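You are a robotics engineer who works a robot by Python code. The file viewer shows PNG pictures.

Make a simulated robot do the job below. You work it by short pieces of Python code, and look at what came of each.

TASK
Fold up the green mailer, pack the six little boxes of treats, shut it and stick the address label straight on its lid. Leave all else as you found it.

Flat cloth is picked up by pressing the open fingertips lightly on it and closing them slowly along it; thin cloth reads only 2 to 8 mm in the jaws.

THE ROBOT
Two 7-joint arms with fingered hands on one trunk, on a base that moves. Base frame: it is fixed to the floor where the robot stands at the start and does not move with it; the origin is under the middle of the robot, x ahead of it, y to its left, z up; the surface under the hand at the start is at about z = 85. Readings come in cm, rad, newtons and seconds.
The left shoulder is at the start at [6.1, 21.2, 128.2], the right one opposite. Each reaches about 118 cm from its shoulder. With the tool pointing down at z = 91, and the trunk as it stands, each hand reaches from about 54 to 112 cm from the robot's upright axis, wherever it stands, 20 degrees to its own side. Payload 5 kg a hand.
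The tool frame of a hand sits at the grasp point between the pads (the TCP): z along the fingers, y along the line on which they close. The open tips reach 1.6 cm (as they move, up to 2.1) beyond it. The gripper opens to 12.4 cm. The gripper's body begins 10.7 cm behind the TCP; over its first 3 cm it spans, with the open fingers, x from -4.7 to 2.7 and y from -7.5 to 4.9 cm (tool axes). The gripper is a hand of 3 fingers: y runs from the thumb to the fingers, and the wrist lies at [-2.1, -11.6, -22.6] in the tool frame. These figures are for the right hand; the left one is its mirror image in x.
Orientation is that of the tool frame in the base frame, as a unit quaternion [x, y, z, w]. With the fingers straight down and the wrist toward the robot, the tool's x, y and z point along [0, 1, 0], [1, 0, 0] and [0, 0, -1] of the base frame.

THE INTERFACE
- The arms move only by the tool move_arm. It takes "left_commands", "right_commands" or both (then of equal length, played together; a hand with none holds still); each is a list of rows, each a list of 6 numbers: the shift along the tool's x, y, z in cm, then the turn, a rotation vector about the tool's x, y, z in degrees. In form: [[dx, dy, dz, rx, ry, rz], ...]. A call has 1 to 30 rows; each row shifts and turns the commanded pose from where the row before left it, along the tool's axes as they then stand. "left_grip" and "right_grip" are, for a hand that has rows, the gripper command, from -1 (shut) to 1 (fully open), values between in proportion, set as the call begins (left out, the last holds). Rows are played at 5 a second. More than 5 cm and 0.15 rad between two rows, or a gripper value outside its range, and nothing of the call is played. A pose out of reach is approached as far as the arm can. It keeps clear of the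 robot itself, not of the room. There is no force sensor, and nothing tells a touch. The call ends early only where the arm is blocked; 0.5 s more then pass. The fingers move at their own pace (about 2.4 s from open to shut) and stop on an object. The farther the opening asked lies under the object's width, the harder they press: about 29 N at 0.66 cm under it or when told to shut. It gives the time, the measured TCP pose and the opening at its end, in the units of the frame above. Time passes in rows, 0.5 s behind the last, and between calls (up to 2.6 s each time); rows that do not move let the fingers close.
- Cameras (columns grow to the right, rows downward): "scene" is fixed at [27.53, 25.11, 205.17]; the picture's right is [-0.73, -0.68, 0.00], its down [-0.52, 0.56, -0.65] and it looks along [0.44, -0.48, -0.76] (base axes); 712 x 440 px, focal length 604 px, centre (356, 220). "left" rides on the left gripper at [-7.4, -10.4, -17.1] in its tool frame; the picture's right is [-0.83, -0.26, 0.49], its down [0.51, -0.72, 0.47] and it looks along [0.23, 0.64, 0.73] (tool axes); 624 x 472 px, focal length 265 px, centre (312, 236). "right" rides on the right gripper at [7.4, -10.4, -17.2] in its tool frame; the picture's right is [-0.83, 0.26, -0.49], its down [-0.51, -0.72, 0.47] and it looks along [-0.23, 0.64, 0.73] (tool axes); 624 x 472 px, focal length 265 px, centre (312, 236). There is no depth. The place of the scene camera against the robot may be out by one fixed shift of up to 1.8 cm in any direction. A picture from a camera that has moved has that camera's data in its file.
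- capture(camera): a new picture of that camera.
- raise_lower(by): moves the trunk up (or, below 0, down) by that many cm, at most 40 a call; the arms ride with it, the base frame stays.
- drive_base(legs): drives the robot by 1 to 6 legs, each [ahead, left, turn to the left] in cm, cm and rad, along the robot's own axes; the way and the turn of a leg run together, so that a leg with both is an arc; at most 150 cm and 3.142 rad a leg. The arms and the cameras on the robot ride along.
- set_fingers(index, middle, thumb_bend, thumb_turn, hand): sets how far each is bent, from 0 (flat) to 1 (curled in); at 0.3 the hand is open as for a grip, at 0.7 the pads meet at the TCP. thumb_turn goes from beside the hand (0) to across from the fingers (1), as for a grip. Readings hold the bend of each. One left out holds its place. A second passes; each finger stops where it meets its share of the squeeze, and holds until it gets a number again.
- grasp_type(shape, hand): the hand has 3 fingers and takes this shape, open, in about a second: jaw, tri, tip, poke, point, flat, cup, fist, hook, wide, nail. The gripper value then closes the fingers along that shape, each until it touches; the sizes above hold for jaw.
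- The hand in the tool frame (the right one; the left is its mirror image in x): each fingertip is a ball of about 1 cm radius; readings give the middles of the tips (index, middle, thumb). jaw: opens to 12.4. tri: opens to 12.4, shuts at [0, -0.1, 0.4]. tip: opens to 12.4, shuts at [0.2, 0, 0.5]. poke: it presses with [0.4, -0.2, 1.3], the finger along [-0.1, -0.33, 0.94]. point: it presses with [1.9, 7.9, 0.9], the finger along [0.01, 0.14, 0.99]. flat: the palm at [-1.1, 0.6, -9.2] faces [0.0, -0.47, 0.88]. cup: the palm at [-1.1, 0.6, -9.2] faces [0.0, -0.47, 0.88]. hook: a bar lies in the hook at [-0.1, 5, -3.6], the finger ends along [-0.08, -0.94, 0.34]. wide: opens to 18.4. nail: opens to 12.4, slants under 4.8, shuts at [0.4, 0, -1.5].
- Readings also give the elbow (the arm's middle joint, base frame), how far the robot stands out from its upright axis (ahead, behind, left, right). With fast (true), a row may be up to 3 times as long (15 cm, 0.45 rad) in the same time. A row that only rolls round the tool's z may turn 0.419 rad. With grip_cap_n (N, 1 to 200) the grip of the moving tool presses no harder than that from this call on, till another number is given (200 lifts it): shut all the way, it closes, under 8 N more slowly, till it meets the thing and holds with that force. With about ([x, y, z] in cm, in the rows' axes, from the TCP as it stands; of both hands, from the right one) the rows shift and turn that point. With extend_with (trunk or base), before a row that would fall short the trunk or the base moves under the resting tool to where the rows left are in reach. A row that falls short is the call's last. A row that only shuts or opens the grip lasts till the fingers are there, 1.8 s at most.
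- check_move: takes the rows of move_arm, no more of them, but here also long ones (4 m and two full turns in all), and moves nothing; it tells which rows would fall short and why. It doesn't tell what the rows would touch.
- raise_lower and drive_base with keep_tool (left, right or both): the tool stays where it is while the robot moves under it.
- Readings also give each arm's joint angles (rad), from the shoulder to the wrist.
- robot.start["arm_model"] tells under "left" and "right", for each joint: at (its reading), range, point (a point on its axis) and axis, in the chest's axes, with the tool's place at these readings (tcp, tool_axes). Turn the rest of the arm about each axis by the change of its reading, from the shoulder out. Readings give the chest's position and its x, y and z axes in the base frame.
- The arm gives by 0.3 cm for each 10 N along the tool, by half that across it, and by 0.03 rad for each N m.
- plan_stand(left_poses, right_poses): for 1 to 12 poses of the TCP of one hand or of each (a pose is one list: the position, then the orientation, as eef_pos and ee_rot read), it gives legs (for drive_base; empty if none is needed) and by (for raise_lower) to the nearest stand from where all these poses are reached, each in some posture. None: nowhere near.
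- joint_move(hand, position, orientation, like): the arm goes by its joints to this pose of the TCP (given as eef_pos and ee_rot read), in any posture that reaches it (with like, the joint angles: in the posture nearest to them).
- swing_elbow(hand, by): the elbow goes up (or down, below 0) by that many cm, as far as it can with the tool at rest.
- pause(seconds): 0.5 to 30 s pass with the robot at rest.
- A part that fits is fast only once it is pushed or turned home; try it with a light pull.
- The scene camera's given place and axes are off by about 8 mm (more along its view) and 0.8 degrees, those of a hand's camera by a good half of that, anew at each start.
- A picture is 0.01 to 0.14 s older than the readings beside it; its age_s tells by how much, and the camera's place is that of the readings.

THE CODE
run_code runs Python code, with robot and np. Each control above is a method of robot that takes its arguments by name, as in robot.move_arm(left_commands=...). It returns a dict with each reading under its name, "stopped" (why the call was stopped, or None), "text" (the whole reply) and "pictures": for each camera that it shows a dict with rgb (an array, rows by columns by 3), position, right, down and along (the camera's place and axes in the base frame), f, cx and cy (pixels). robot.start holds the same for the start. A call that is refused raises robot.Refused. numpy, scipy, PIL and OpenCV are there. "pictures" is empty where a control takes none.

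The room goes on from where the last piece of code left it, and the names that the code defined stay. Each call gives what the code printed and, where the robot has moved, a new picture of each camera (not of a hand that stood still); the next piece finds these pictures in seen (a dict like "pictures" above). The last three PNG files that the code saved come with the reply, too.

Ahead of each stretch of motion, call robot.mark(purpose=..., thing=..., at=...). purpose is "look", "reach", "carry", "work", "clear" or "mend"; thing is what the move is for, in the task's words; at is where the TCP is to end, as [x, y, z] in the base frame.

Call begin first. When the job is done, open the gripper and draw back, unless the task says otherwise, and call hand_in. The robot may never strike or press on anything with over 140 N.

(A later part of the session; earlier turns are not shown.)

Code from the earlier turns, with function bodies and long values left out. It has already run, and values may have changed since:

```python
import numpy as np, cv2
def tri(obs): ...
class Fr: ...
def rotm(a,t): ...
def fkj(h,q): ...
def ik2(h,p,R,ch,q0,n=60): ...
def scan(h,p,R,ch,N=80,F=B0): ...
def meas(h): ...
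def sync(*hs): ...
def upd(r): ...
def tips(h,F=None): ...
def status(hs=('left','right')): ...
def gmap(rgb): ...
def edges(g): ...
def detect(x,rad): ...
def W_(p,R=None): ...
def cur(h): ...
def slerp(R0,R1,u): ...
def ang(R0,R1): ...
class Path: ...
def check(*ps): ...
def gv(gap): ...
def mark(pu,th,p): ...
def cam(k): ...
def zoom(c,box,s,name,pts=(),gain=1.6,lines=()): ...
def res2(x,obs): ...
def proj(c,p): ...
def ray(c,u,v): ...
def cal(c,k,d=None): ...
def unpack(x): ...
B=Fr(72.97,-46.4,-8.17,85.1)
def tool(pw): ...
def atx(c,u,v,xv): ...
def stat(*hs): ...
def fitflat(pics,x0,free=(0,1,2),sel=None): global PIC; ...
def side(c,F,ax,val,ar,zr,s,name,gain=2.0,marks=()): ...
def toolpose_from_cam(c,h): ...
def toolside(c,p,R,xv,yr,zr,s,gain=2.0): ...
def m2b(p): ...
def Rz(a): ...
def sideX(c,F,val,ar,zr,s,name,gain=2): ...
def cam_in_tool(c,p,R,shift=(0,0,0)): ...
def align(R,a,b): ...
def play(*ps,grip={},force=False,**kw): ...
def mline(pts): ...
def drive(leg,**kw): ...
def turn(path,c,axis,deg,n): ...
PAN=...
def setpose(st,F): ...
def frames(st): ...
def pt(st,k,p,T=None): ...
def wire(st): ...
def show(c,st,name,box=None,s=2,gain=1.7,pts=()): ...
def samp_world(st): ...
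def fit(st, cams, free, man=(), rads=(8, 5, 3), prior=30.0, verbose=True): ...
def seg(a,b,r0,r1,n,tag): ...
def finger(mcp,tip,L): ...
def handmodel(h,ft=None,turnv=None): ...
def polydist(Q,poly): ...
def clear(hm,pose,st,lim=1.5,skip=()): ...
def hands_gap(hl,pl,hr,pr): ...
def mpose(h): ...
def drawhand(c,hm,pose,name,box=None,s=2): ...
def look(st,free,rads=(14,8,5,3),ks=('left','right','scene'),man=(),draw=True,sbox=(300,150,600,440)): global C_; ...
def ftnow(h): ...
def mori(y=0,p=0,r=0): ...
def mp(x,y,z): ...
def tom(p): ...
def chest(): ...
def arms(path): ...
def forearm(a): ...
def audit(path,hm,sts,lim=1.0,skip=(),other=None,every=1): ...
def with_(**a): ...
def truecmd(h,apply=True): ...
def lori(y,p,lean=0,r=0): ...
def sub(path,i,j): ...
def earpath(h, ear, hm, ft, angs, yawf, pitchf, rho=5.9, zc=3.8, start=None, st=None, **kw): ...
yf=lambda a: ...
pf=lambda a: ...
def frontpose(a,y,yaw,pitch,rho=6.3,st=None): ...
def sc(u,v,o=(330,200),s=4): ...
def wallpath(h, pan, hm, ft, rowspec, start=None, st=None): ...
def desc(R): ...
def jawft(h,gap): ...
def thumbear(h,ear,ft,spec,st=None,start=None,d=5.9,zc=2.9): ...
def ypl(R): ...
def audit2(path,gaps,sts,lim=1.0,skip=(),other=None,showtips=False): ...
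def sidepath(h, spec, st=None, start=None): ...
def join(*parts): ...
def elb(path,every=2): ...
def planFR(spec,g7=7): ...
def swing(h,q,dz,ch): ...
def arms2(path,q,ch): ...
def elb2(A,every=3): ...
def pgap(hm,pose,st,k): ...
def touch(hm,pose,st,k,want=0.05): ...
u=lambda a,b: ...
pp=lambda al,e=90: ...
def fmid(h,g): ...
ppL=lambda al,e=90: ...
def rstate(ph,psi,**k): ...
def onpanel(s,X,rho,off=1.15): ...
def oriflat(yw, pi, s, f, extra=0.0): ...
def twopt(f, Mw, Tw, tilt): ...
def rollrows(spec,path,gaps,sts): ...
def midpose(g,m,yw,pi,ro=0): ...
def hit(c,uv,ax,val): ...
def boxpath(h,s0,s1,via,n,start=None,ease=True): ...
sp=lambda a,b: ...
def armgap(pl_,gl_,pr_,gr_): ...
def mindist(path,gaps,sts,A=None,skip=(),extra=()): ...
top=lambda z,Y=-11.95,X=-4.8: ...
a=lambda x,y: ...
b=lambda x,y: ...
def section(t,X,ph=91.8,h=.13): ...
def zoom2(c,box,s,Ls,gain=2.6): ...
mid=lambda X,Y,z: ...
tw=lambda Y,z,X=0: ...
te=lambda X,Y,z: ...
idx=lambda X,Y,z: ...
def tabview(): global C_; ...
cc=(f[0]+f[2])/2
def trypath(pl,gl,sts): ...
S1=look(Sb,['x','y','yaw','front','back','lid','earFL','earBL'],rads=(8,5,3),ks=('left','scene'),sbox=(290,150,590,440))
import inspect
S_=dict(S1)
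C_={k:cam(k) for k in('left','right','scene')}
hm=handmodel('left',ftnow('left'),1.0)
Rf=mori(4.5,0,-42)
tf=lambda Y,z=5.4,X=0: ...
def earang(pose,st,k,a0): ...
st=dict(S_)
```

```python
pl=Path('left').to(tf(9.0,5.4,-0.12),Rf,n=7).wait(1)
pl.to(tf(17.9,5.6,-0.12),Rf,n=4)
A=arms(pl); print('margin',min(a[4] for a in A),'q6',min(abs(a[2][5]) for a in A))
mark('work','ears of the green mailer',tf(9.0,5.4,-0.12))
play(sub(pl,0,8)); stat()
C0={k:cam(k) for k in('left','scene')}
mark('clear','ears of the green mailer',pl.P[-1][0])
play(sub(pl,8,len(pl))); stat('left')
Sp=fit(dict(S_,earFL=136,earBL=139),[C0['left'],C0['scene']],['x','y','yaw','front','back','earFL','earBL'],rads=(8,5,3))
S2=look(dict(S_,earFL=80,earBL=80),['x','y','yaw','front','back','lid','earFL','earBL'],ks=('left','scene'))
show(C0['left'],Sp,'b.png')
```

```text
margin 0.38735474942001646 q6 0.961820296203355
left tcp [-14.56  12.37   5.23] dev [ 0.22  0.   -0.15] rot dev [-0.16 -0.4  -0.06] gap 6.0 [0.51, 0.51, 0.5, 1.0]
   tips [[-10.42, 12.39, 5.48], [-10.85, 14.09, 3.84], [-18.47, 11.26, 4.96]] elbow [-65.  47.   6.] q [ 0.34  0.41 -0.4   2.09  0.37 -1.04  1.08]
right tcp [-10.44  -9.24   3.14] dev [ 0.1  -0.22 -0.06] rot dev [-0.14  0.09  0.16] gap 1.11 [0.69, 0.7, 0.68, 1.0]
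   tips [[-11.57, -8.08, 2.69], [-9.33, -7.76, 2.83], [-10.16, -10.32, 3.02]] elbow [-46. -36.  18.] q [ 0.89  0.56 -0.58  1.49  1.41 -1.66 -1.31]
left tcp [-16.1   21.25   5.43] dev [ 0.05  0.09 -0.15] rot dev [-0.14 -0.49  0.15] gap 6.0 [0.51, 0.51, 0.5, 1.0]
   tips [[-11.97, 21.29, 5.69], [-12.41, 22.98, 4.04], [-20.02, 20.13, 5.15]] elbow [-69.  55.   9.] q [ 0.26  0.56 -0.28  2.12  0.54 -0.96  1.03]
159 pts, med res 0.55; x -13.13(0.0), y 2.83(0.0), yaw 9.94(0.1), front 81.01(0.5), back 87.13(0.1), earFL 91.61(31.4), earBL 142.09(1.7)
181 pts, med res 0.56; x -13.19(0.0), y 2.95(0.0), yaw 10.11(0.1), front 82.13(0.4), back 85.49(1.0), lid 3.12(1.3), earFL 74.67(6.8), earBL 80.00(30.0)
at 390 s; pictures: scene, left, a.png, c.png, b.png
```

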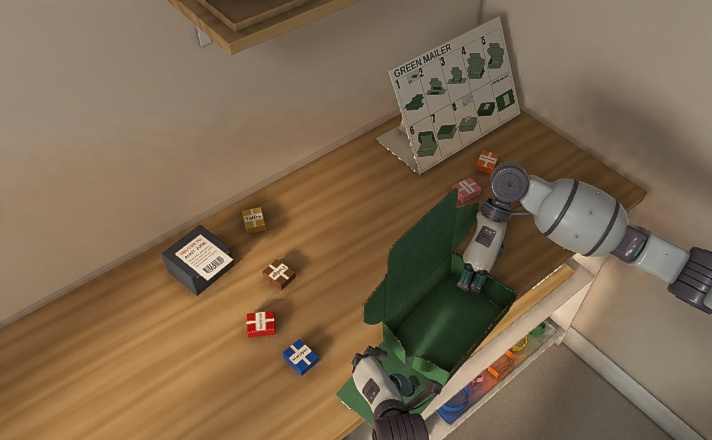

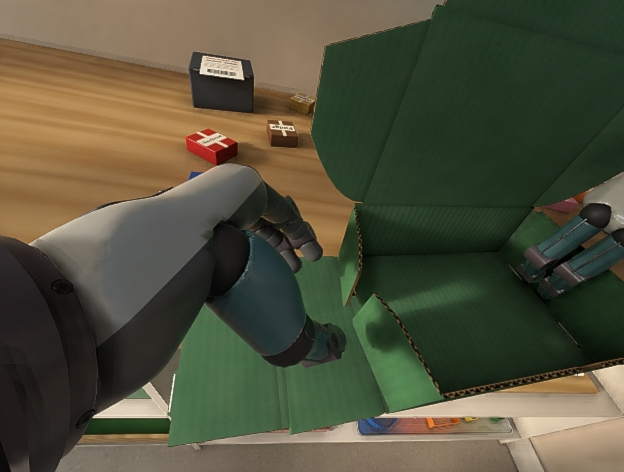

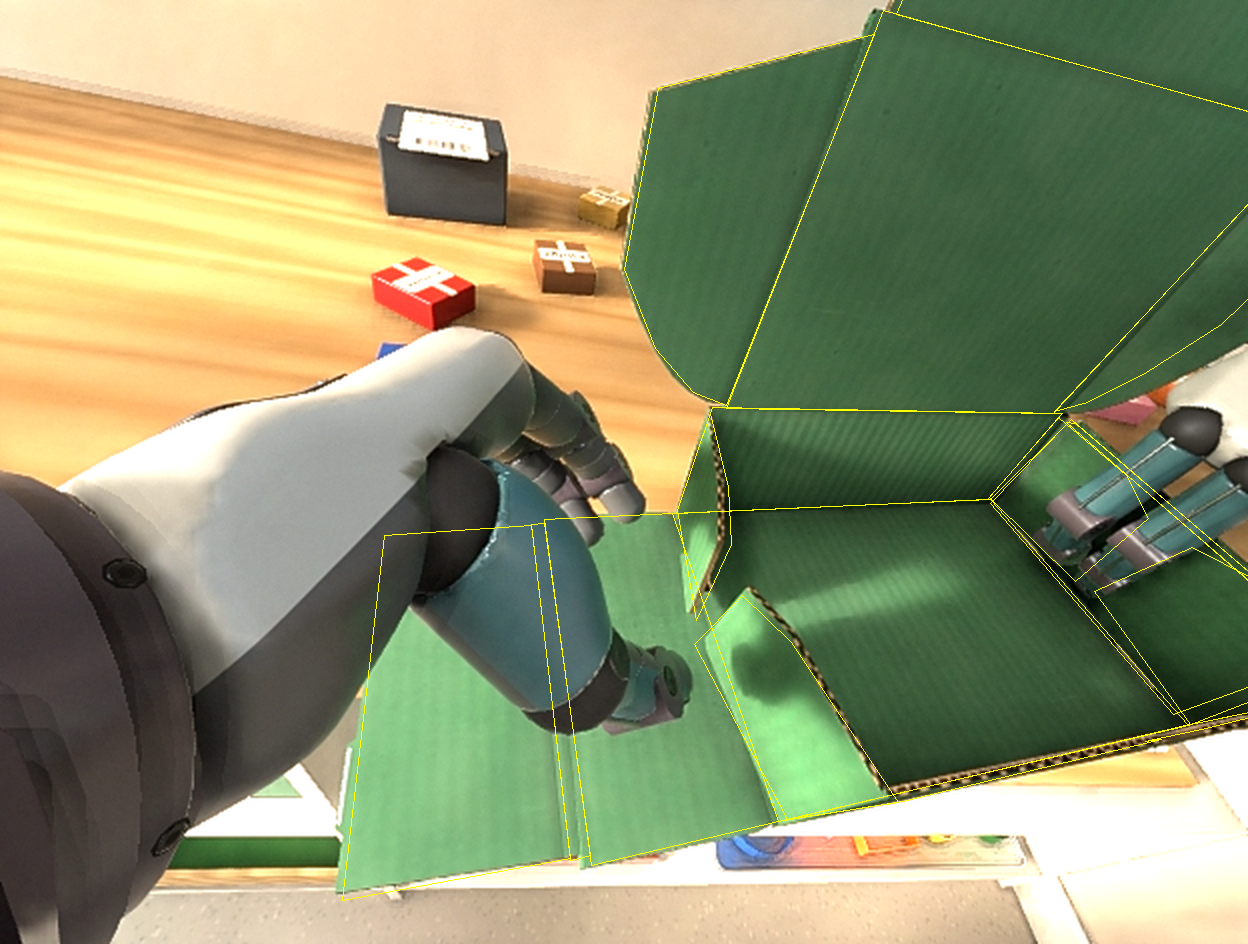

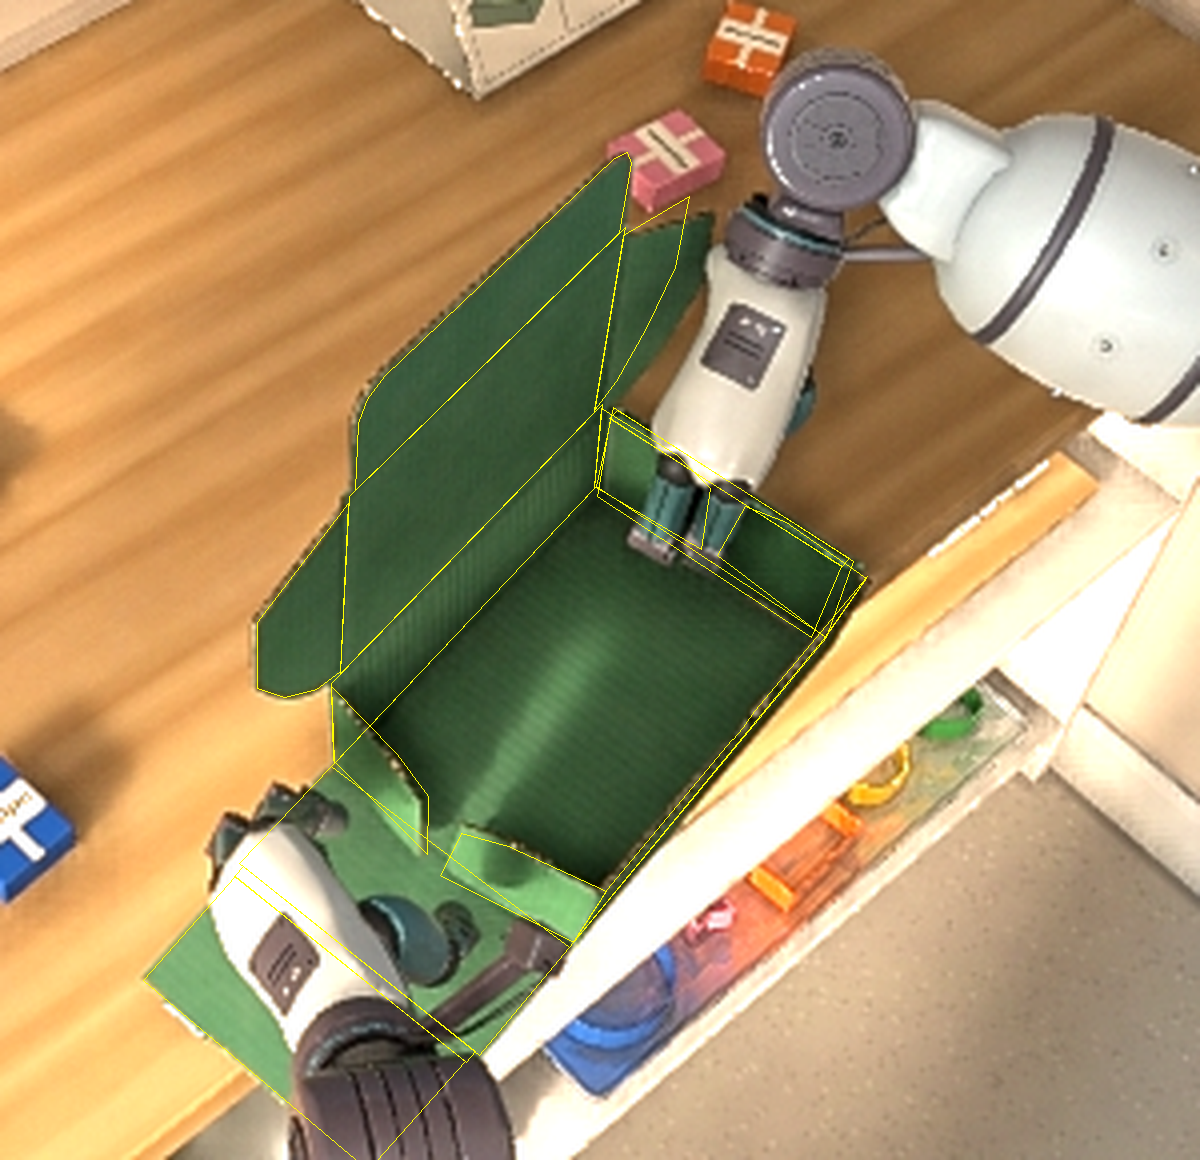

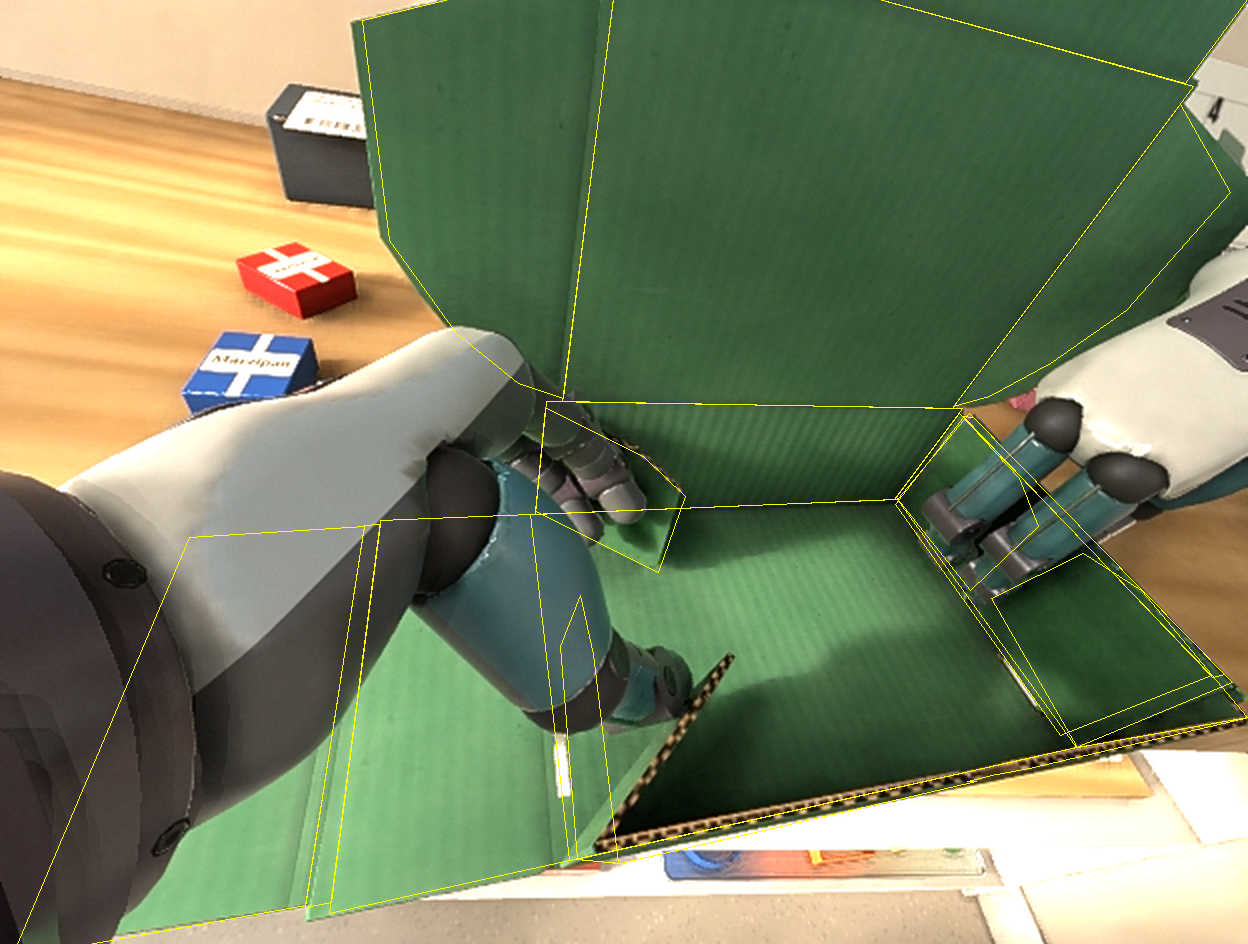

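```python
c=C_['left']
zoom(c,(325,190,465,420),5,'a.png',(),1.8,())
zoom(C_['scene'],(375,315,460,400),12,'b.png',(),1.8,())
```

```text
at 390 s; pictures: a.png, b.png
```

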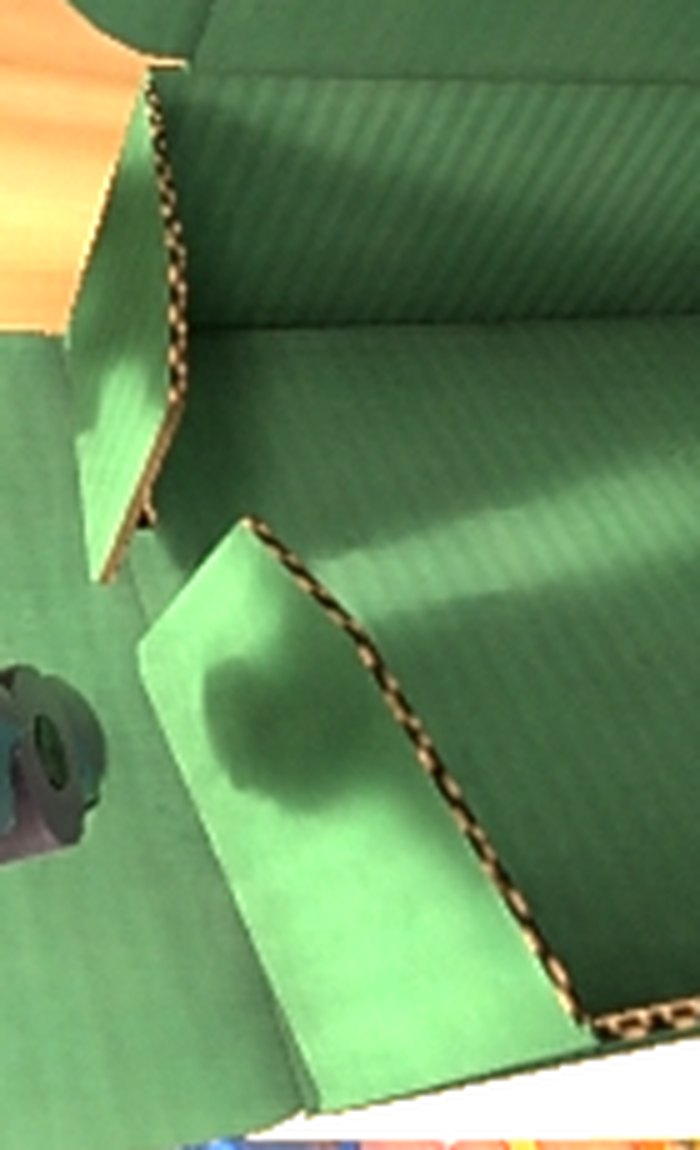

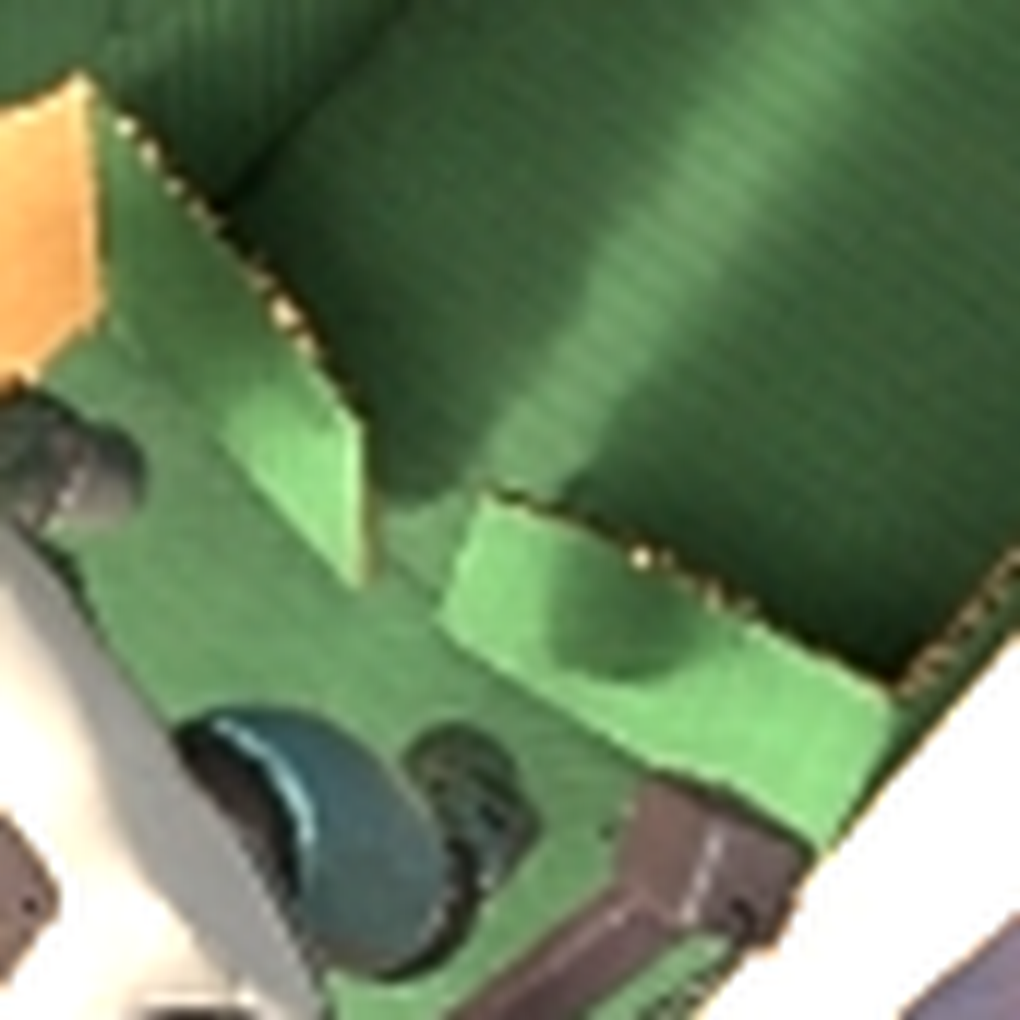

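```python
cl,cs=C_['left'],C_['scene']
L=lambda u,v:np.array([325+u/5,190+v/5]); S=lambda u,v:np.array([375+u/12,315+v/12])
pts={'Ftop':(L(247,520),S(485,495)),'Fbot':(L(140,652),S(440,622)),'Fht':(L(592,1032),S(897,700)),'Fhb':(L(318,1105),S(822,855)),
     'Btop':(L(178,400),S(363,425)),'Bbot':(L(102,580),S(362,585)),'Bht':(L(152,72),S(85,78)),'Bhb':(L(68,332),S(100,325))}
S_=dict(S2)
P3={}
for k,(a,b) in pts.items():
    r=tri((cl,*a),(cs,*b)) if False else None
    o1,d1=cl['position'],ray(cl,*a); o2,d2=cs['position'],ray(cs,*b)
    t=np.linalg.lstsq(np.c_[d1,-d2],o2-o1,rcond=None)[0]; p1=o1+t[0]*d1; p2=o2+t[1]*d2
    P3[k]=tom(B.l(p1)); print(k,P3[k].round(2),np.linalg.norm(p1-p2).round(2))
man=[(cl,'earFL',(-14.2,20.2),pts['Ftop'][0]),(cl,'earFL',(-8.4,20.2),pts['Fbot'][0]),(cs,'earFL',(-14.2,20.2),pts['Ftop'][1]),(cs,'earFL',(-8.4,20.2),pts['Fbot'][1]),
     (cl,'earBL',(14.2,20.2),pts['Btop'][0]),(cl,'earBL',(8.4,20.2),pts['Bbot'][0]),(cs,'earBL',(14.2,20.2),pts['Btop'][1]),(cs,'earBL',(8.4,20.2),pts['Bbot'][1])]
S3=fit(S2,[cl,cs],['x','y','yaw','front','back','lid','earFL','earBL'],man=man,rads=(3,))
```

```text
Ftop [-1.35 14.16  7.15] 0.01
Fbot [-0.85 14.07  1.71] 0.03
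Fht [-8.91 12.9   7.81] 0.11
Fhb [-7.82 11.38 -2.84] 0.24
Btop [ 1.08 14.45  7.07] 0.01
Bbot [ 0.59 14.46  1.92] 0.08
Bht [ 8.78 12.54  7.9 ] 0.15
Bhb [ 7.83 12.68  0.6 ] 0.3
183 pts, med res 0.58; x -13.17(0.0), y 2.92(0.0), yaw 10.18(0.1), front 82.31(0.3), back 84.59(0.3), lid 4.37(0.4), earFL 78.38(0.7), earBL 76.58(0.5)
at 390 s; pictures: none, as the robot has not moved
```

```python
S_=dict(S3); Rm=Rz(S_['yaw'])
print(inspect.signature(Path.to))
hmO=handmodel('left',jawft('left',12.4),1.0)
p0,g0,s0=sidepath('left',[(0,0,27.4,1.2,-3.5,62,56,12.4)])
(pT,RT),s,tg=touch(hmO,p0.P[-1],s0[-1],'innerL'); print(tom(pT),s,tg)
pre=pT+Rm@np.array([-1,3.5,0])-[0,0,0.5]
print('tips pre',tom(jawft('left',12.4)@RT.T+pre).round(1))
print('tips touch',tom(jawft('left',12.4)@RT.T+pT).round(1))
best=None
for v1 in ([-5,28,6],[-5,30,7],[-4,32,8],[-6,34,6]):
  for v2 in ([-8,40,0],[-7,42,2],[-9,44,-2]):
    pl=Path('left').to(mp(*v1),mori(-55,15,-15),n=8).to(pre,RT,via=[mp(*v2)],n=9)
    g=list(np.clip(6+np.arange(len(pl.P))*0.8,0,12.4)); 
    print(v1,v2); trypath(pl,g,[S_])
```

```text
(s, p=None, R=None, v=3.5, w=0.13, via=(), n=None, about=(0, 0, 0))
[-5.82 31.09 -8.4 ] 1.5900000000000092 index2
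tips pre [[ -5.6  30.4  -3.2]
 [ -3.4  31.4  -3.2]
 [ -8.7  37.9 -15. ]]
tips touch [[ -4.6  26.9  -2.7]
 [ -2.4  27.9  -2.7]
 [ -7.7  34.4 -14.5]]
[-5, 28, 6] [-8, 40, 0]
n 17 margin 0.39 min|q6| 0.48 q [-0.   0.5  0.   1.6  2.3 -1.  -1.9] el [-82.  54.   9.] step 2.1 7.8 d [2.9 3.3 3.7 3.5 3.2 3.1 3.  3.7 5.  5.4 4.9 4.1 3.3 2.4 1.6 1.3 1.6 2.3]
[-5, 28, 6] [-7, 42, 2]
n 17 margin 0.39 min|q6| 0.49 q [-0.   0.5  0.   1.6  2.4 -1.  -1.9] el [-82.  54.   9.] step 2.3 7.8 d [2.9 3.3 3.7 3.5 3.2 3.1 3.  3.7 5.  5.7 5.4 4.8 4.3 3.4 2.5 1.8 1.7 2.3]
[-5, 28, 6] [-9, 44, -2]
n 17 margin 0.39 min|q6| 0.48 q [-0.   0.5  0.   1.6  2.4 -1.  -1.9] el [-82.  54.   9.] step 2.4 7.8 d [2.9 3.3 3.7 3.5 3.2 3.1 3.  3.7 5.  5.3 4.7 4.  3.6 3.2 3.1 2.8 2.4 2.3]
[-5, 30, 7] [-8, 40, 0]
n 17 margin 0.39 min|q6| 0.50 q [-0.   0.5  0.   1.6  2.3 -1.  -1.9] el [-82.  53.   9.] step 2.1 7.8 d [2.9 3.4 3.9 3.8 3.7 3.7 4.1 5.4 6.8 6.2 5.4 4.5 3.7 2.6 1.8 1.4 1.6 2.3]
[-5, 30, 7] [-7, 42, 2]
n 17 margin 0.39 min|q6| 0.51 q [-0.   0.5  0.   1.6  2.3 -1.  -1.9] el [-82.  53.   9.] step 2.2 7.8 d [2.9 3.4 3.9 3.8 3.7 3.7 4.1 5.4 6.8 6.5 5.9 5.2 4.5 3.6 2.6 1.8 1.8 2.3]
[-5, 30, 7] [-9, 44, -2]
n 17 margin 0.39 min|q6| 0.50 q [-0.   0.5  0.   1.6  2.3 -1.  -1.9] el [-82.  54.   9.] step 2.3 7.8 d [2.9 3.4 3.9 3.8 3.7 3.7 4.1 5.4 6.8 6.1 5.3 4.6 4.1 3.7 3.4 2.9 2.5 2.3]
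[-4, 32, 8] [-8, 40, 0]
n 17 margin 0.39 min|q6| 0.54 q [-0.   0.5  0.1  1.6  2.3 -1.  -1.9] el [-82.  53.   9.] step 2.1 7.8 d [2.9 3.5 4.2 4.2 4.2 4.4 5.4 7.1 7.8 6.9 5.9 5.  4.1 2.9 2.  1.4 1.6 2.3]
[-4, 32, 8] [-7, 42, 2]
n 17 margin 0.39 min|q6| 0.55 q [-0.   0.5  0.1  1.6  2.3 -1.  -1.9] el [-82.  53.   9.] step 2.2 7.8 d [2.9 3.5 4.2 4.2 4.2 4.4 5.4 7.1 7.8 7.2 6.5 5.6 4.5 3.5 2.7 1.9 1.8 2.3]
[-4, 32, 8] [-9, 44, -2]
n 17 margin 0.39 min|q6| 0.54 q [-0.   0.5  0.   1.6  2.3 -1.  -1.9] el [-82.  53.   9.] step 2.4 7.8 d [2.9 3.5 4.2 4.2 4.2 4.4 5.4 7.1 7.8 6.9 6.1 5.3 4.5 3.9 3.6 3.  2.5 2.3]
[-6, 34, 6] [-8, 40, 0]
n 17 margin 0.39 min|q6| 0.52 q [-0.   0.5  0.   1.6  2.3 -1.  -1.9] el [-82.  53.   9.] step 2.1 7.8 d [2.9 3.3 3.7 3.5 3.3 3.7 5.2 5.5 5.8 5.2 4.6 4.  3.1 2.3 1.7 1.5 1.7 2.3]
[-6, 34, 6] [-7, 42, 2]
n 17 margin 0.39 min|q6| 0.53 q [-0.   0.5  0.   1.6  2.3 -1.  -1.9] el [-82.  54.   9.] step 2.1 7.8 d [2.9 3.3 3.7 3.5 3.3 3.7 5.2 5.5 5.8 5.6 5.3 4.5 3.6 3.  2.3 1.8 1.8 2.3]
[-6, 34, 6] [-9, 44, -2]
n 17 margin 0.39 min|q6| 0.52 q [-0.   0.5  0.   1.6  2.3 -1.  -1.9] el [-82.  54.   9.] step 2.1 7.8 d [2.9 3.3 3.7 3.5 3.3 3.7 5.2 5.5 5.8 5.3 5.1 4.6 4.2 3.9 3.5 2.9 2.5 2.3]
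at 390 s; pictures: none, as the robot has not moved
```

```python
def liftpath(spec,start):
    path,gaps,sts=sidepath('left',spec,start=start)
    for i in range(1,len(path.P)):
        hm_=handmodel('left',jawft('left',gaps[i]),1.0)
        path.P[i],s,tg=touch(hm_,path.P[i],sts[i],'innerL')
    return path,gaps,sts
pa=Path('left').to(mp(-5,30,7),mori(-55,15,-15),n=8).to(pre,RT,via=[mp(-9,44,-2)],n=9)
ga=list(np.clip(6+np.arange(len(pa.P))*0.8,0,12.4))
specA=[(0,0,27.4,1.2,-3.5,62,56,12.4),(7,1,27.4,1.2,-3.5,62,56,12.4),(16,1,27.4,1.2,-3.5,62,56,12.4),(27,2,27.4,1.2,-3.5,62,56,12.4),(38,3,27.4,1.2,-3.4,63,56,12.4)]
pA,gA,sA=liftpath(specA,pa.P[-1])
U=np.linspace(0,1,11)[1:]
specB=[(38+50*u,3+22*u,27.4-1.5*u,1.2,-3.4+2*u,63+22*u,56-11*u,max(4.6,12.4-8.5*u)) for u in U]
pB,gB,sB=liftpath(specB,pA.P[-1])
P,G,Ss=join((pA,gA,sA),(pB,gB,sB))
audit2(pa,ga,[S_],1.5)
A0=arms(pa)[-1][2]
full=join((pa,ga,[S_]*len(pa.P)),(P,G,Ss))
audit2(*full,1.2,showtips=True)
print([round(abs(a[2][5]),2) for a in arms(full[0])])
```

```text
0  el [-69.  55.   9.] m0.39      
1  el [-69.  58.  11.] m0.39      
2  el [-69.  62.  14.] m0.40      
3  el [-68.  65.  17.] m0.41      
4  el [-68.  67.  20.] m0.42      
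5  el [-67.  69.  23.] m0.43      
6  el [-67.  71.  26.] m0.44      
7  el [-67.  72.  28.] m0.45      
8  el [-67.  73.  29.] m0.46      
9  el [-69.  73.  30.] m0.47      
10  el [-72.  73.  30.] m0.50      
11  el [-75.  72.  27.] m0.53      
12  el [-79.  70.  24.] m0.59      
13  el [-81.  67.  20.] m0.65      
14  el [-82.  63.  17.] m0.60      
15  el [-83.  60.  14.] m0.57      
16  el [-82.  57.  11.] m0.54      
17  el [-82.  54.   9.] m0.52      
0  el [-69.  55.   9.] m0.39      [[4.3, 17.8, 5.8], [4.2, 19.6, 4.2], [-3.7, 18.0, 5.4]]
1  el [-69.  58.  11.] m0.39      [[3.9, 18.7, 6.2], [4.1, 20.6, 4.6], [-4.8, 20.0, 5.3]]
2  el [-69.  62.  14.] m0.40      [[3.4, 19.6, 6.6], [4.0, 21.4, 5.1], [-5.8, 22.0, 5.2]]
3  el [-68.  65.  17.] m0.41      [[2.8, 20.4, 7.0], [3.7, 22.2, 5.6], [-6.6, 24.1, 5.1]]
4  el [-68.  67.  20.] m0.42      [[2.1, 21.1, 7.4], [3.3, 22.9, 6.2], [-7.4, 26.3, 5.0]]
5  el [-67.  69.  23.] m0.43      [[1.3, 21.8, 7.8], [2.8, 23.4, 6.7], [-8.0, 28.6, 4.9]]
6  el [-67.  71.  26.] m0.44      [[0.4, 22.4, 8.2], [2.1, 24.0, 7.2], [-8.5, 30.9, 4.9]]
7  el [-67.  72.  28.] m0.45      [[-0.7, 23.1, 8.5], [1.3, 24.5, 7.6], [-8.8, 33.2, 4.9]]
8  el [-67.  73.  29.] m0.46      [[-1.9, 23.8, 8.7], [0.3, 24.9, 8.0], [-9.0, 35.5, 4.9]]
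9  el [-69.  73.  30.] m0.47      [[-2.5, 25.8, 8.0], [-0.3, 26.9, 7.4], [-9.5, 37.3, 3.1]]
10  el [-72.  73.  30.] m0.50      [[-3.2, 27.8, 7.1], [-1.0, 28.8, 6.5], [-9.8, 38.9, 1.2]]
11  el [-75.  72.  27.] m0.53      [[-3.8, 29.6, 6.0], [-1.6, 30.7, 5.6], [-10.1, 40.4, -0.9]]
12  el [-79.  70.  24.] m0.59      [[-4.5, 31.3, 4.8], [-2.2, 32.4, 4.4], [-10.4, 41.7, -3.1]]
13  el [-81.  67.  20.] m0.65      [[-5.1, 32.7, 3.2], [-2.8, 33.7, 2.9], [-10.5, 42.5, -5.6]]
14  el [-82.  63.  17.] m0.60      [[-5.5, 33.3, 1.3], [-3.2, 34.3, 1.1], [-10.4, 42.6, -8.3]]
15  el [-83.  60.  14.] m0.57      [[-5.7, 32.9, -0.5], [-3.4, 34.0, -0.7], [-10.0, 41.7, -10.9]]
16  el [-82.  57.  11.] m0.54      [[-5.7, 31.8, -2.0], [-3.4, 32.9, -2.1], [-9.4, 40.0, -13.2]]
17  el [-82.  54.   9.] m0.52      [[-5.6, 30.4, -3.2], [-3.4, 31.4, -3.2], [-8.7, 37.9, -15.0]]
18  el [-80.  53.   8.] m0.55  tab middleT 1.6   innerL/index2 0.0 innerL/middle2 0.4 innerL/middle3 0.4 innerL/index3 0.5 innerL/index1 0.7 [[-4.6, 26.9, -2.7], [-2.4, 27.9, -2.7], [-7.7, 34.4, -14.5]]
19  el [-81.  54.   9.] m0.55  tab middleT 1.7   innerL/index2 0.0 innerL/index3 0.1 innerL/middle2 0.3 innerL/middle3 0.3 innerL/index1 1.0 innerL/indexT 1.2 [[-4.6, 27.1, -0.3], [-2.4, 28.1, -0.3], [-7.7, 34.6, -12.1]]
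20  el [-81.  55.  10.] m0.56     innerL/index2 0.0 innerL/index3 0.0 innerL/middle2 0.5 innerL/middle3 0.5 innerL/indexT 0.8 innerL/middleT 1.1 [[-4.6, 26.9, 2.3], [-2.4, 27.9, 2.3], [-7.7, 34.4, -9.5]]
21  el [-82.  56.  10.] m0.57     innerL/index2 0.0 innerL/index3 0.0 innerL/indexT 0.4 innerL/middle2 0.7 innerL/middle3 0.7 innerL/middleT 0.9 [[-4.6, 26.0, 5.4], [-2.4, 27.1, 5.4], [-7.7, 33.5, -6.3]]
22  el [-81.  57.  11.] m0.59     innerL/index3 0.0 innerL/indexT 0.0 innerL/index2 0.1 innerL/middle3 0.7 innerL/middleT 0.7 innerL/middle2 0.9 [[-4.5, 24.5, 8.3], [-2.3, 25.5, 8.3], [-7.4, 32.1, -3.5]]
23  el [-79.  59.  12.] m0.60     innerL/index3 0.0 innerL/indexT 0.0 innerL/index2 0.1 innerL/middle3 0.7 innerL/middleT 0.7 innerL/middle2 0.8 [[-4.4, 23.6, 9.4], [-2.0, 24.5, 9.4], [-6.9, 31.0, -1.5]]
24  el [-78.  60.  13.] m0.62     innerL/indexT 0.0 innerL/index2 0.1 innerL/index3 0.1 innerL/middle3 0.7 innerL/middleT 0.7 innerL/middle2 0.8 [[-4.2, 22.5, 10.4], [-1.8, 23.3, 10.4], [-6.3, 29.8, 0.3]]
25  el [-76.  61.  13.] m0.60     innerL/indexT 0.0 innerL/index3 0.1 innerL/index2 0.2 innerL/middleT 0.7 innerL/middle2 0.8 innerL/middle3 0.8 [[-4.0, 21.4, 11.3], [-1.6, 22.1, 11.3], [-5.7, 28.4, 2.0]]
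26  el [-74.  62.  14.] m0.59     innerL/indexT 0.0 innerL/index3 0.1 innerL/index2 0.3 innerL/middleT 0.7 innerL/middle3 0.8 innerL/middle2 0.9 [[-3.8, 20.1, 12.0], [-1.4, 20.8, 12.1], [-5.1, 26.9, 3.6]]
27  el [-71.  63.  15.] m0.59     innerL/indexT 0.0 innerL/index3 0.2 innerL/index2 0.4 innerL/middleT 0.6 innerL/middle3 0.8 innerL/middle2 0.9 [[-3.6, 18.8, 12.6], [-1.2, 19.4, 12.7], [-4.6, 25.3, 4.9]]
28  el [-69.  63.  15.] m0.59     innerL/indexT 0.0 innerL/index3 0.3 innerL/index2 0.5 innerL/middleT 0.5 innerL/middle3 0.7 innerL/middle2 1.0 [[-3.4, 17.5, 13.1], [-1.0, 18.0, 13.1], [-4.1, 23.6, 6.1]]
29  el [-67.  63.  16.] m0.60     innerL/indexT 0.0 innerL/index3 0.3 innerL/middleT 0.5 innerL/index2 0.6 innerL/middle3 0.7 innerL/middle2 1.0 [[-3.2, 16.1, 13.4], [-0.8, 16.6, 13.4], [-3.5, 21.9, 7.2]]
30  el [-65.  63.  16.] m0.61     innerL/indexT 0.0 innerL/index3 0.4 innerL/middleT 0.4 innerL/middle3 0.7 innerL/index2 0.8 innerL/middle2 1.1 [[-3.0, 14.8, 13.5], [-0.6, 15.1, 13.5], [-3.1, 20.1, 8.0]]
31  el [-63.  62.  16.] m0.63     innerL/indexT 0.0 innerL/middleT 0.3 innerL/index3 0.5 innerL/middle3 0.7 innerL/index2 0.9 innerL/middle2 1.1 [[-2.8, 13.4, 13.5], [-0.4, 13.7, 13.5], [-2.6, 18.3, 8.7]]
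32  el [-61.  62.  16.] m0.65     innerL/indexT 0.0 innerL/middleT 0.2 innerL/index3 0.6 innerL/middle3 0.7 innerL/index2 1.1 [[-2.6, 12.1, 13.3], [-0.2, 12.3, 13.3], [-2.2, 16.9, 8.7]]
[np.float64(0.98), np.float64(0.9), np.float64(0.83), np.float64(0.76), np.float64(0.7), np.float64(0.65), np.float64(0.63), np.float64(0.64), np.float64(0.68), np.float64(0.56), np.float64(0.5), np.float64(0.52), np.float64(0.59), np.float64(0.68), np.float64(0.77), np.float64(0.85), np.float64(0.92), np.float64(0.98), np.float64(0.93), np.float64(0.9), np.float64(0.86), np.float64(0.8), np.float64(0.76), np.float64(0.74), np.float64(0.73), np.float64(0.72), np.float64(0.72), np.float64(0.72), np.float64(0.72), np.float64(0.74), np.float64(0.75), np.float64(0.77), np.float64(0.8)]
at 390 s; pictures: none, as the robot has not moved
```

```python
mark('reach','left side wall of the green mailer',full[0].P[18][0])
play(sub(full[0],0,18),grip={'left':1})
mark('work','left side wall of the green mailer',full[0].P[22][0])
play(sub(full[0],18,22)); stat()
S4=look(dict(full[2][22]),['x','y','yaw','front','back','lid','sideL','innerL'],ks=('left','scene'))
```

```text
left tcp [-23.66  30.2    2.34] dev [ 0.16 -0.01 -0.27] rot dev [-0.18 -0.08 -0.14] gap 11.74 [0.3, 0.3, 0.34, 0.97]
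   tips [[-21.83, 26.26, 7.93], [-19.81, 27.66, 7.94], [-25.99, 33.26, -3.79]] elbow [-81.  56.  10.] q [-0.04  0.57  0.01  1.85  2.24 -0.79 -1.68]
right tcp [-10.47  -9.1    2.96] dev [ 0.07 -0.08 -0.24] rot dev [-0.02  0.11  0.27] gap 0.99 [0.7, 0.7, 0.68, 1.0]
   tips [[-11.76, -8.14, 2.67], [-9.35, -7.58, 2.67], [-10.02, -10.4, 2.65]] elbow [-45. -36.  18.] q [ 0.89  0.56 -0.58  1.49  1.42 -1.66 -1.32]
169 pts, med res 0.64; x -12.92(0.1), y 1.46(0.1), yaw 9.76(0.2), front 83.51(1.0), back 88.30(0.9), lid -4.14(1.3), sideL 31.10(0.8), innerL -8.83(2.1)
at 398 s; pictures: scene, left, a.png, b.png, c.png
```

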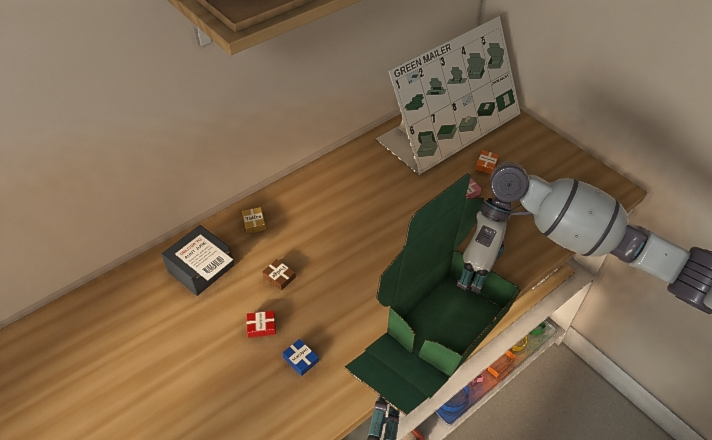

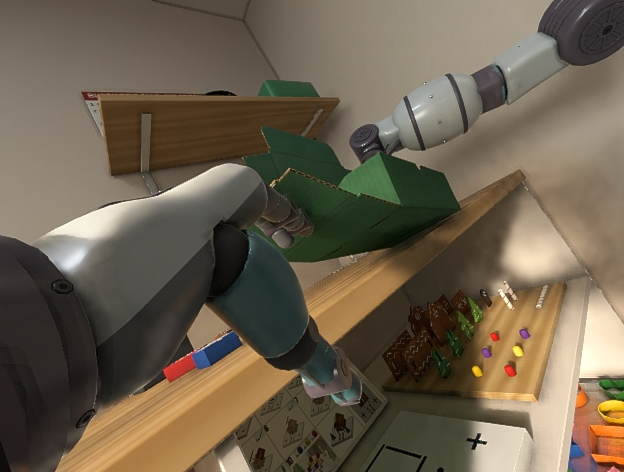

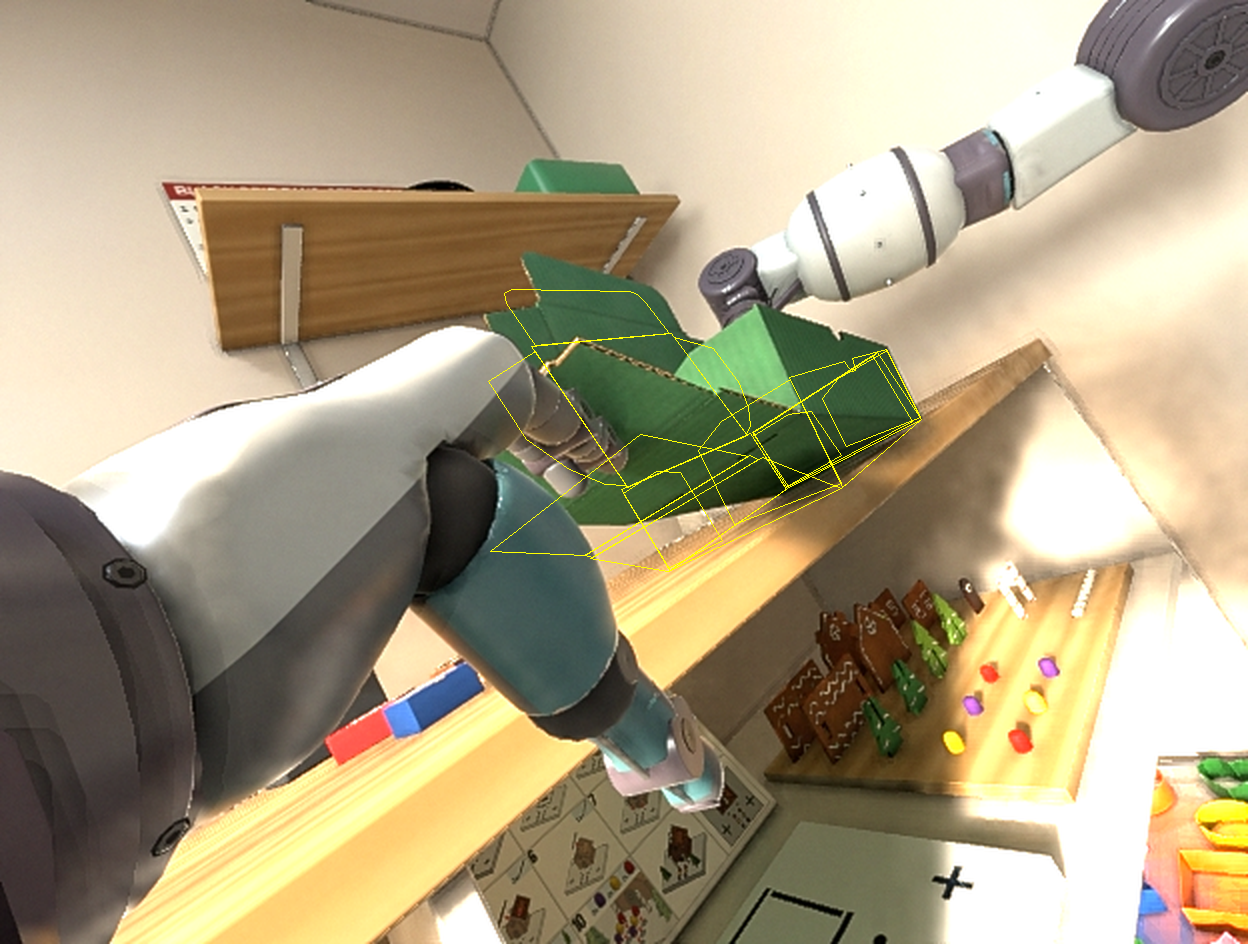

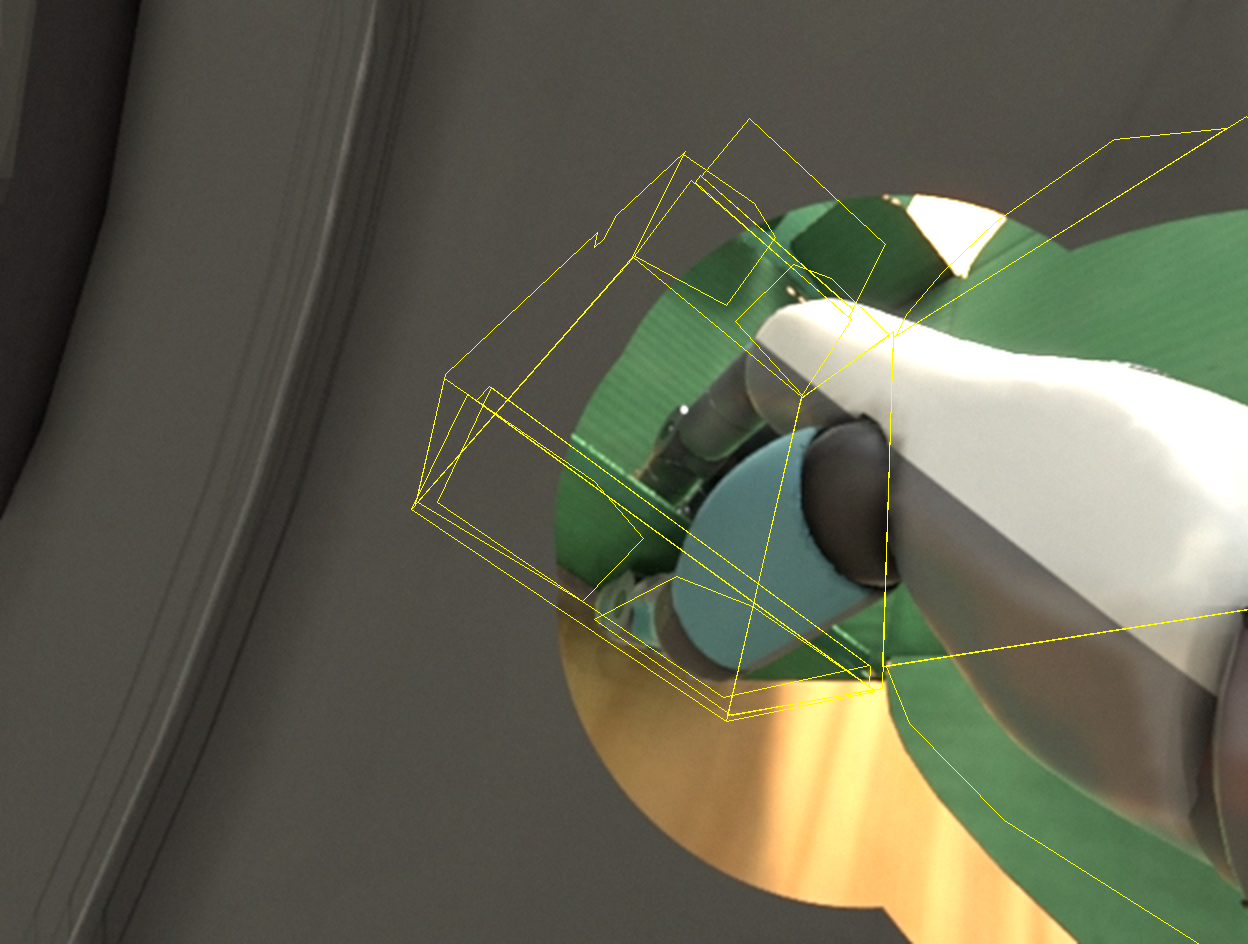

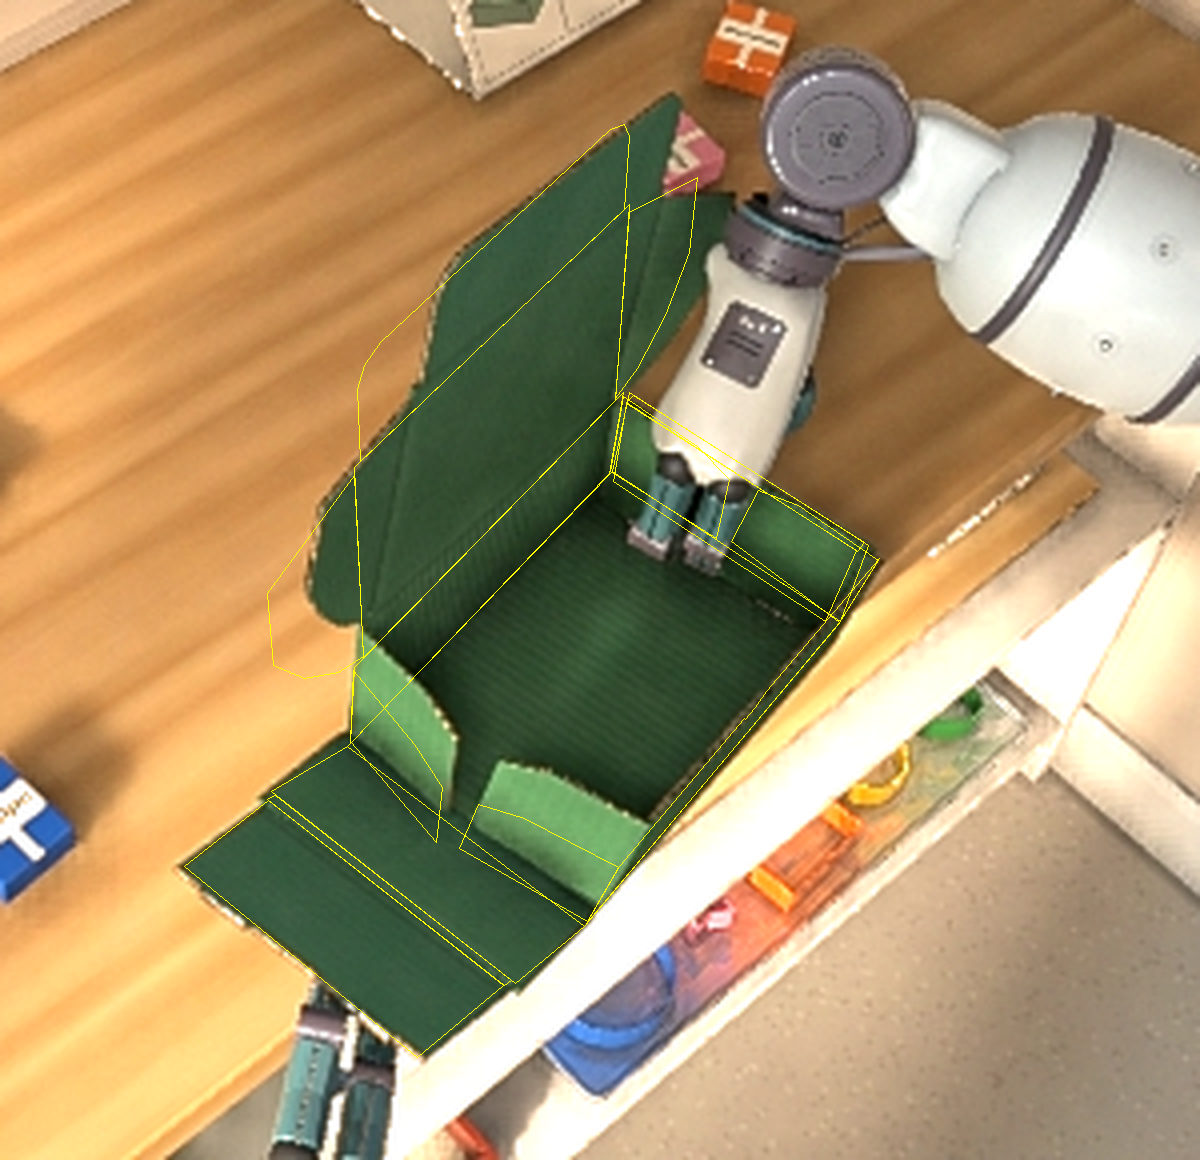

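```python
def rolled(st,a):
    s=dict(st); s['rollx']=a; piv=np.array([0,-12.9,3.0])
    d=piv-rotm([1,0,0],np.radians(a))@piv; d=Rz(st['yaw'])@d
    s['x']+=d[0]; s['y']+=d[1]; s['z']+=d[2]; return s
s0=rolled(dict(S_,sideL=14,spineL=0,innerL=0),10)
S4=look(s0,['x','y','z','rollx','tilt','yaw','front','back','lid','sideL','innerL'],rads=(20,14,8,5,3),ks=('left','scene'))
```

```text
274 pts, med res 0.33; x -13.86(0.0), y 2.96(0.1), z 2.68(0.0), rollx 11.59(0.2), tilt -1.24(0.3), yaw 11.24(0.1), front 84.60(0.5), back 87.47(1.0), lid 0.10(1.4), sideL 7.99(0.8), innerL 11.91(1.6)
at 401 s; pictures: a.png, b.png, c.png
```

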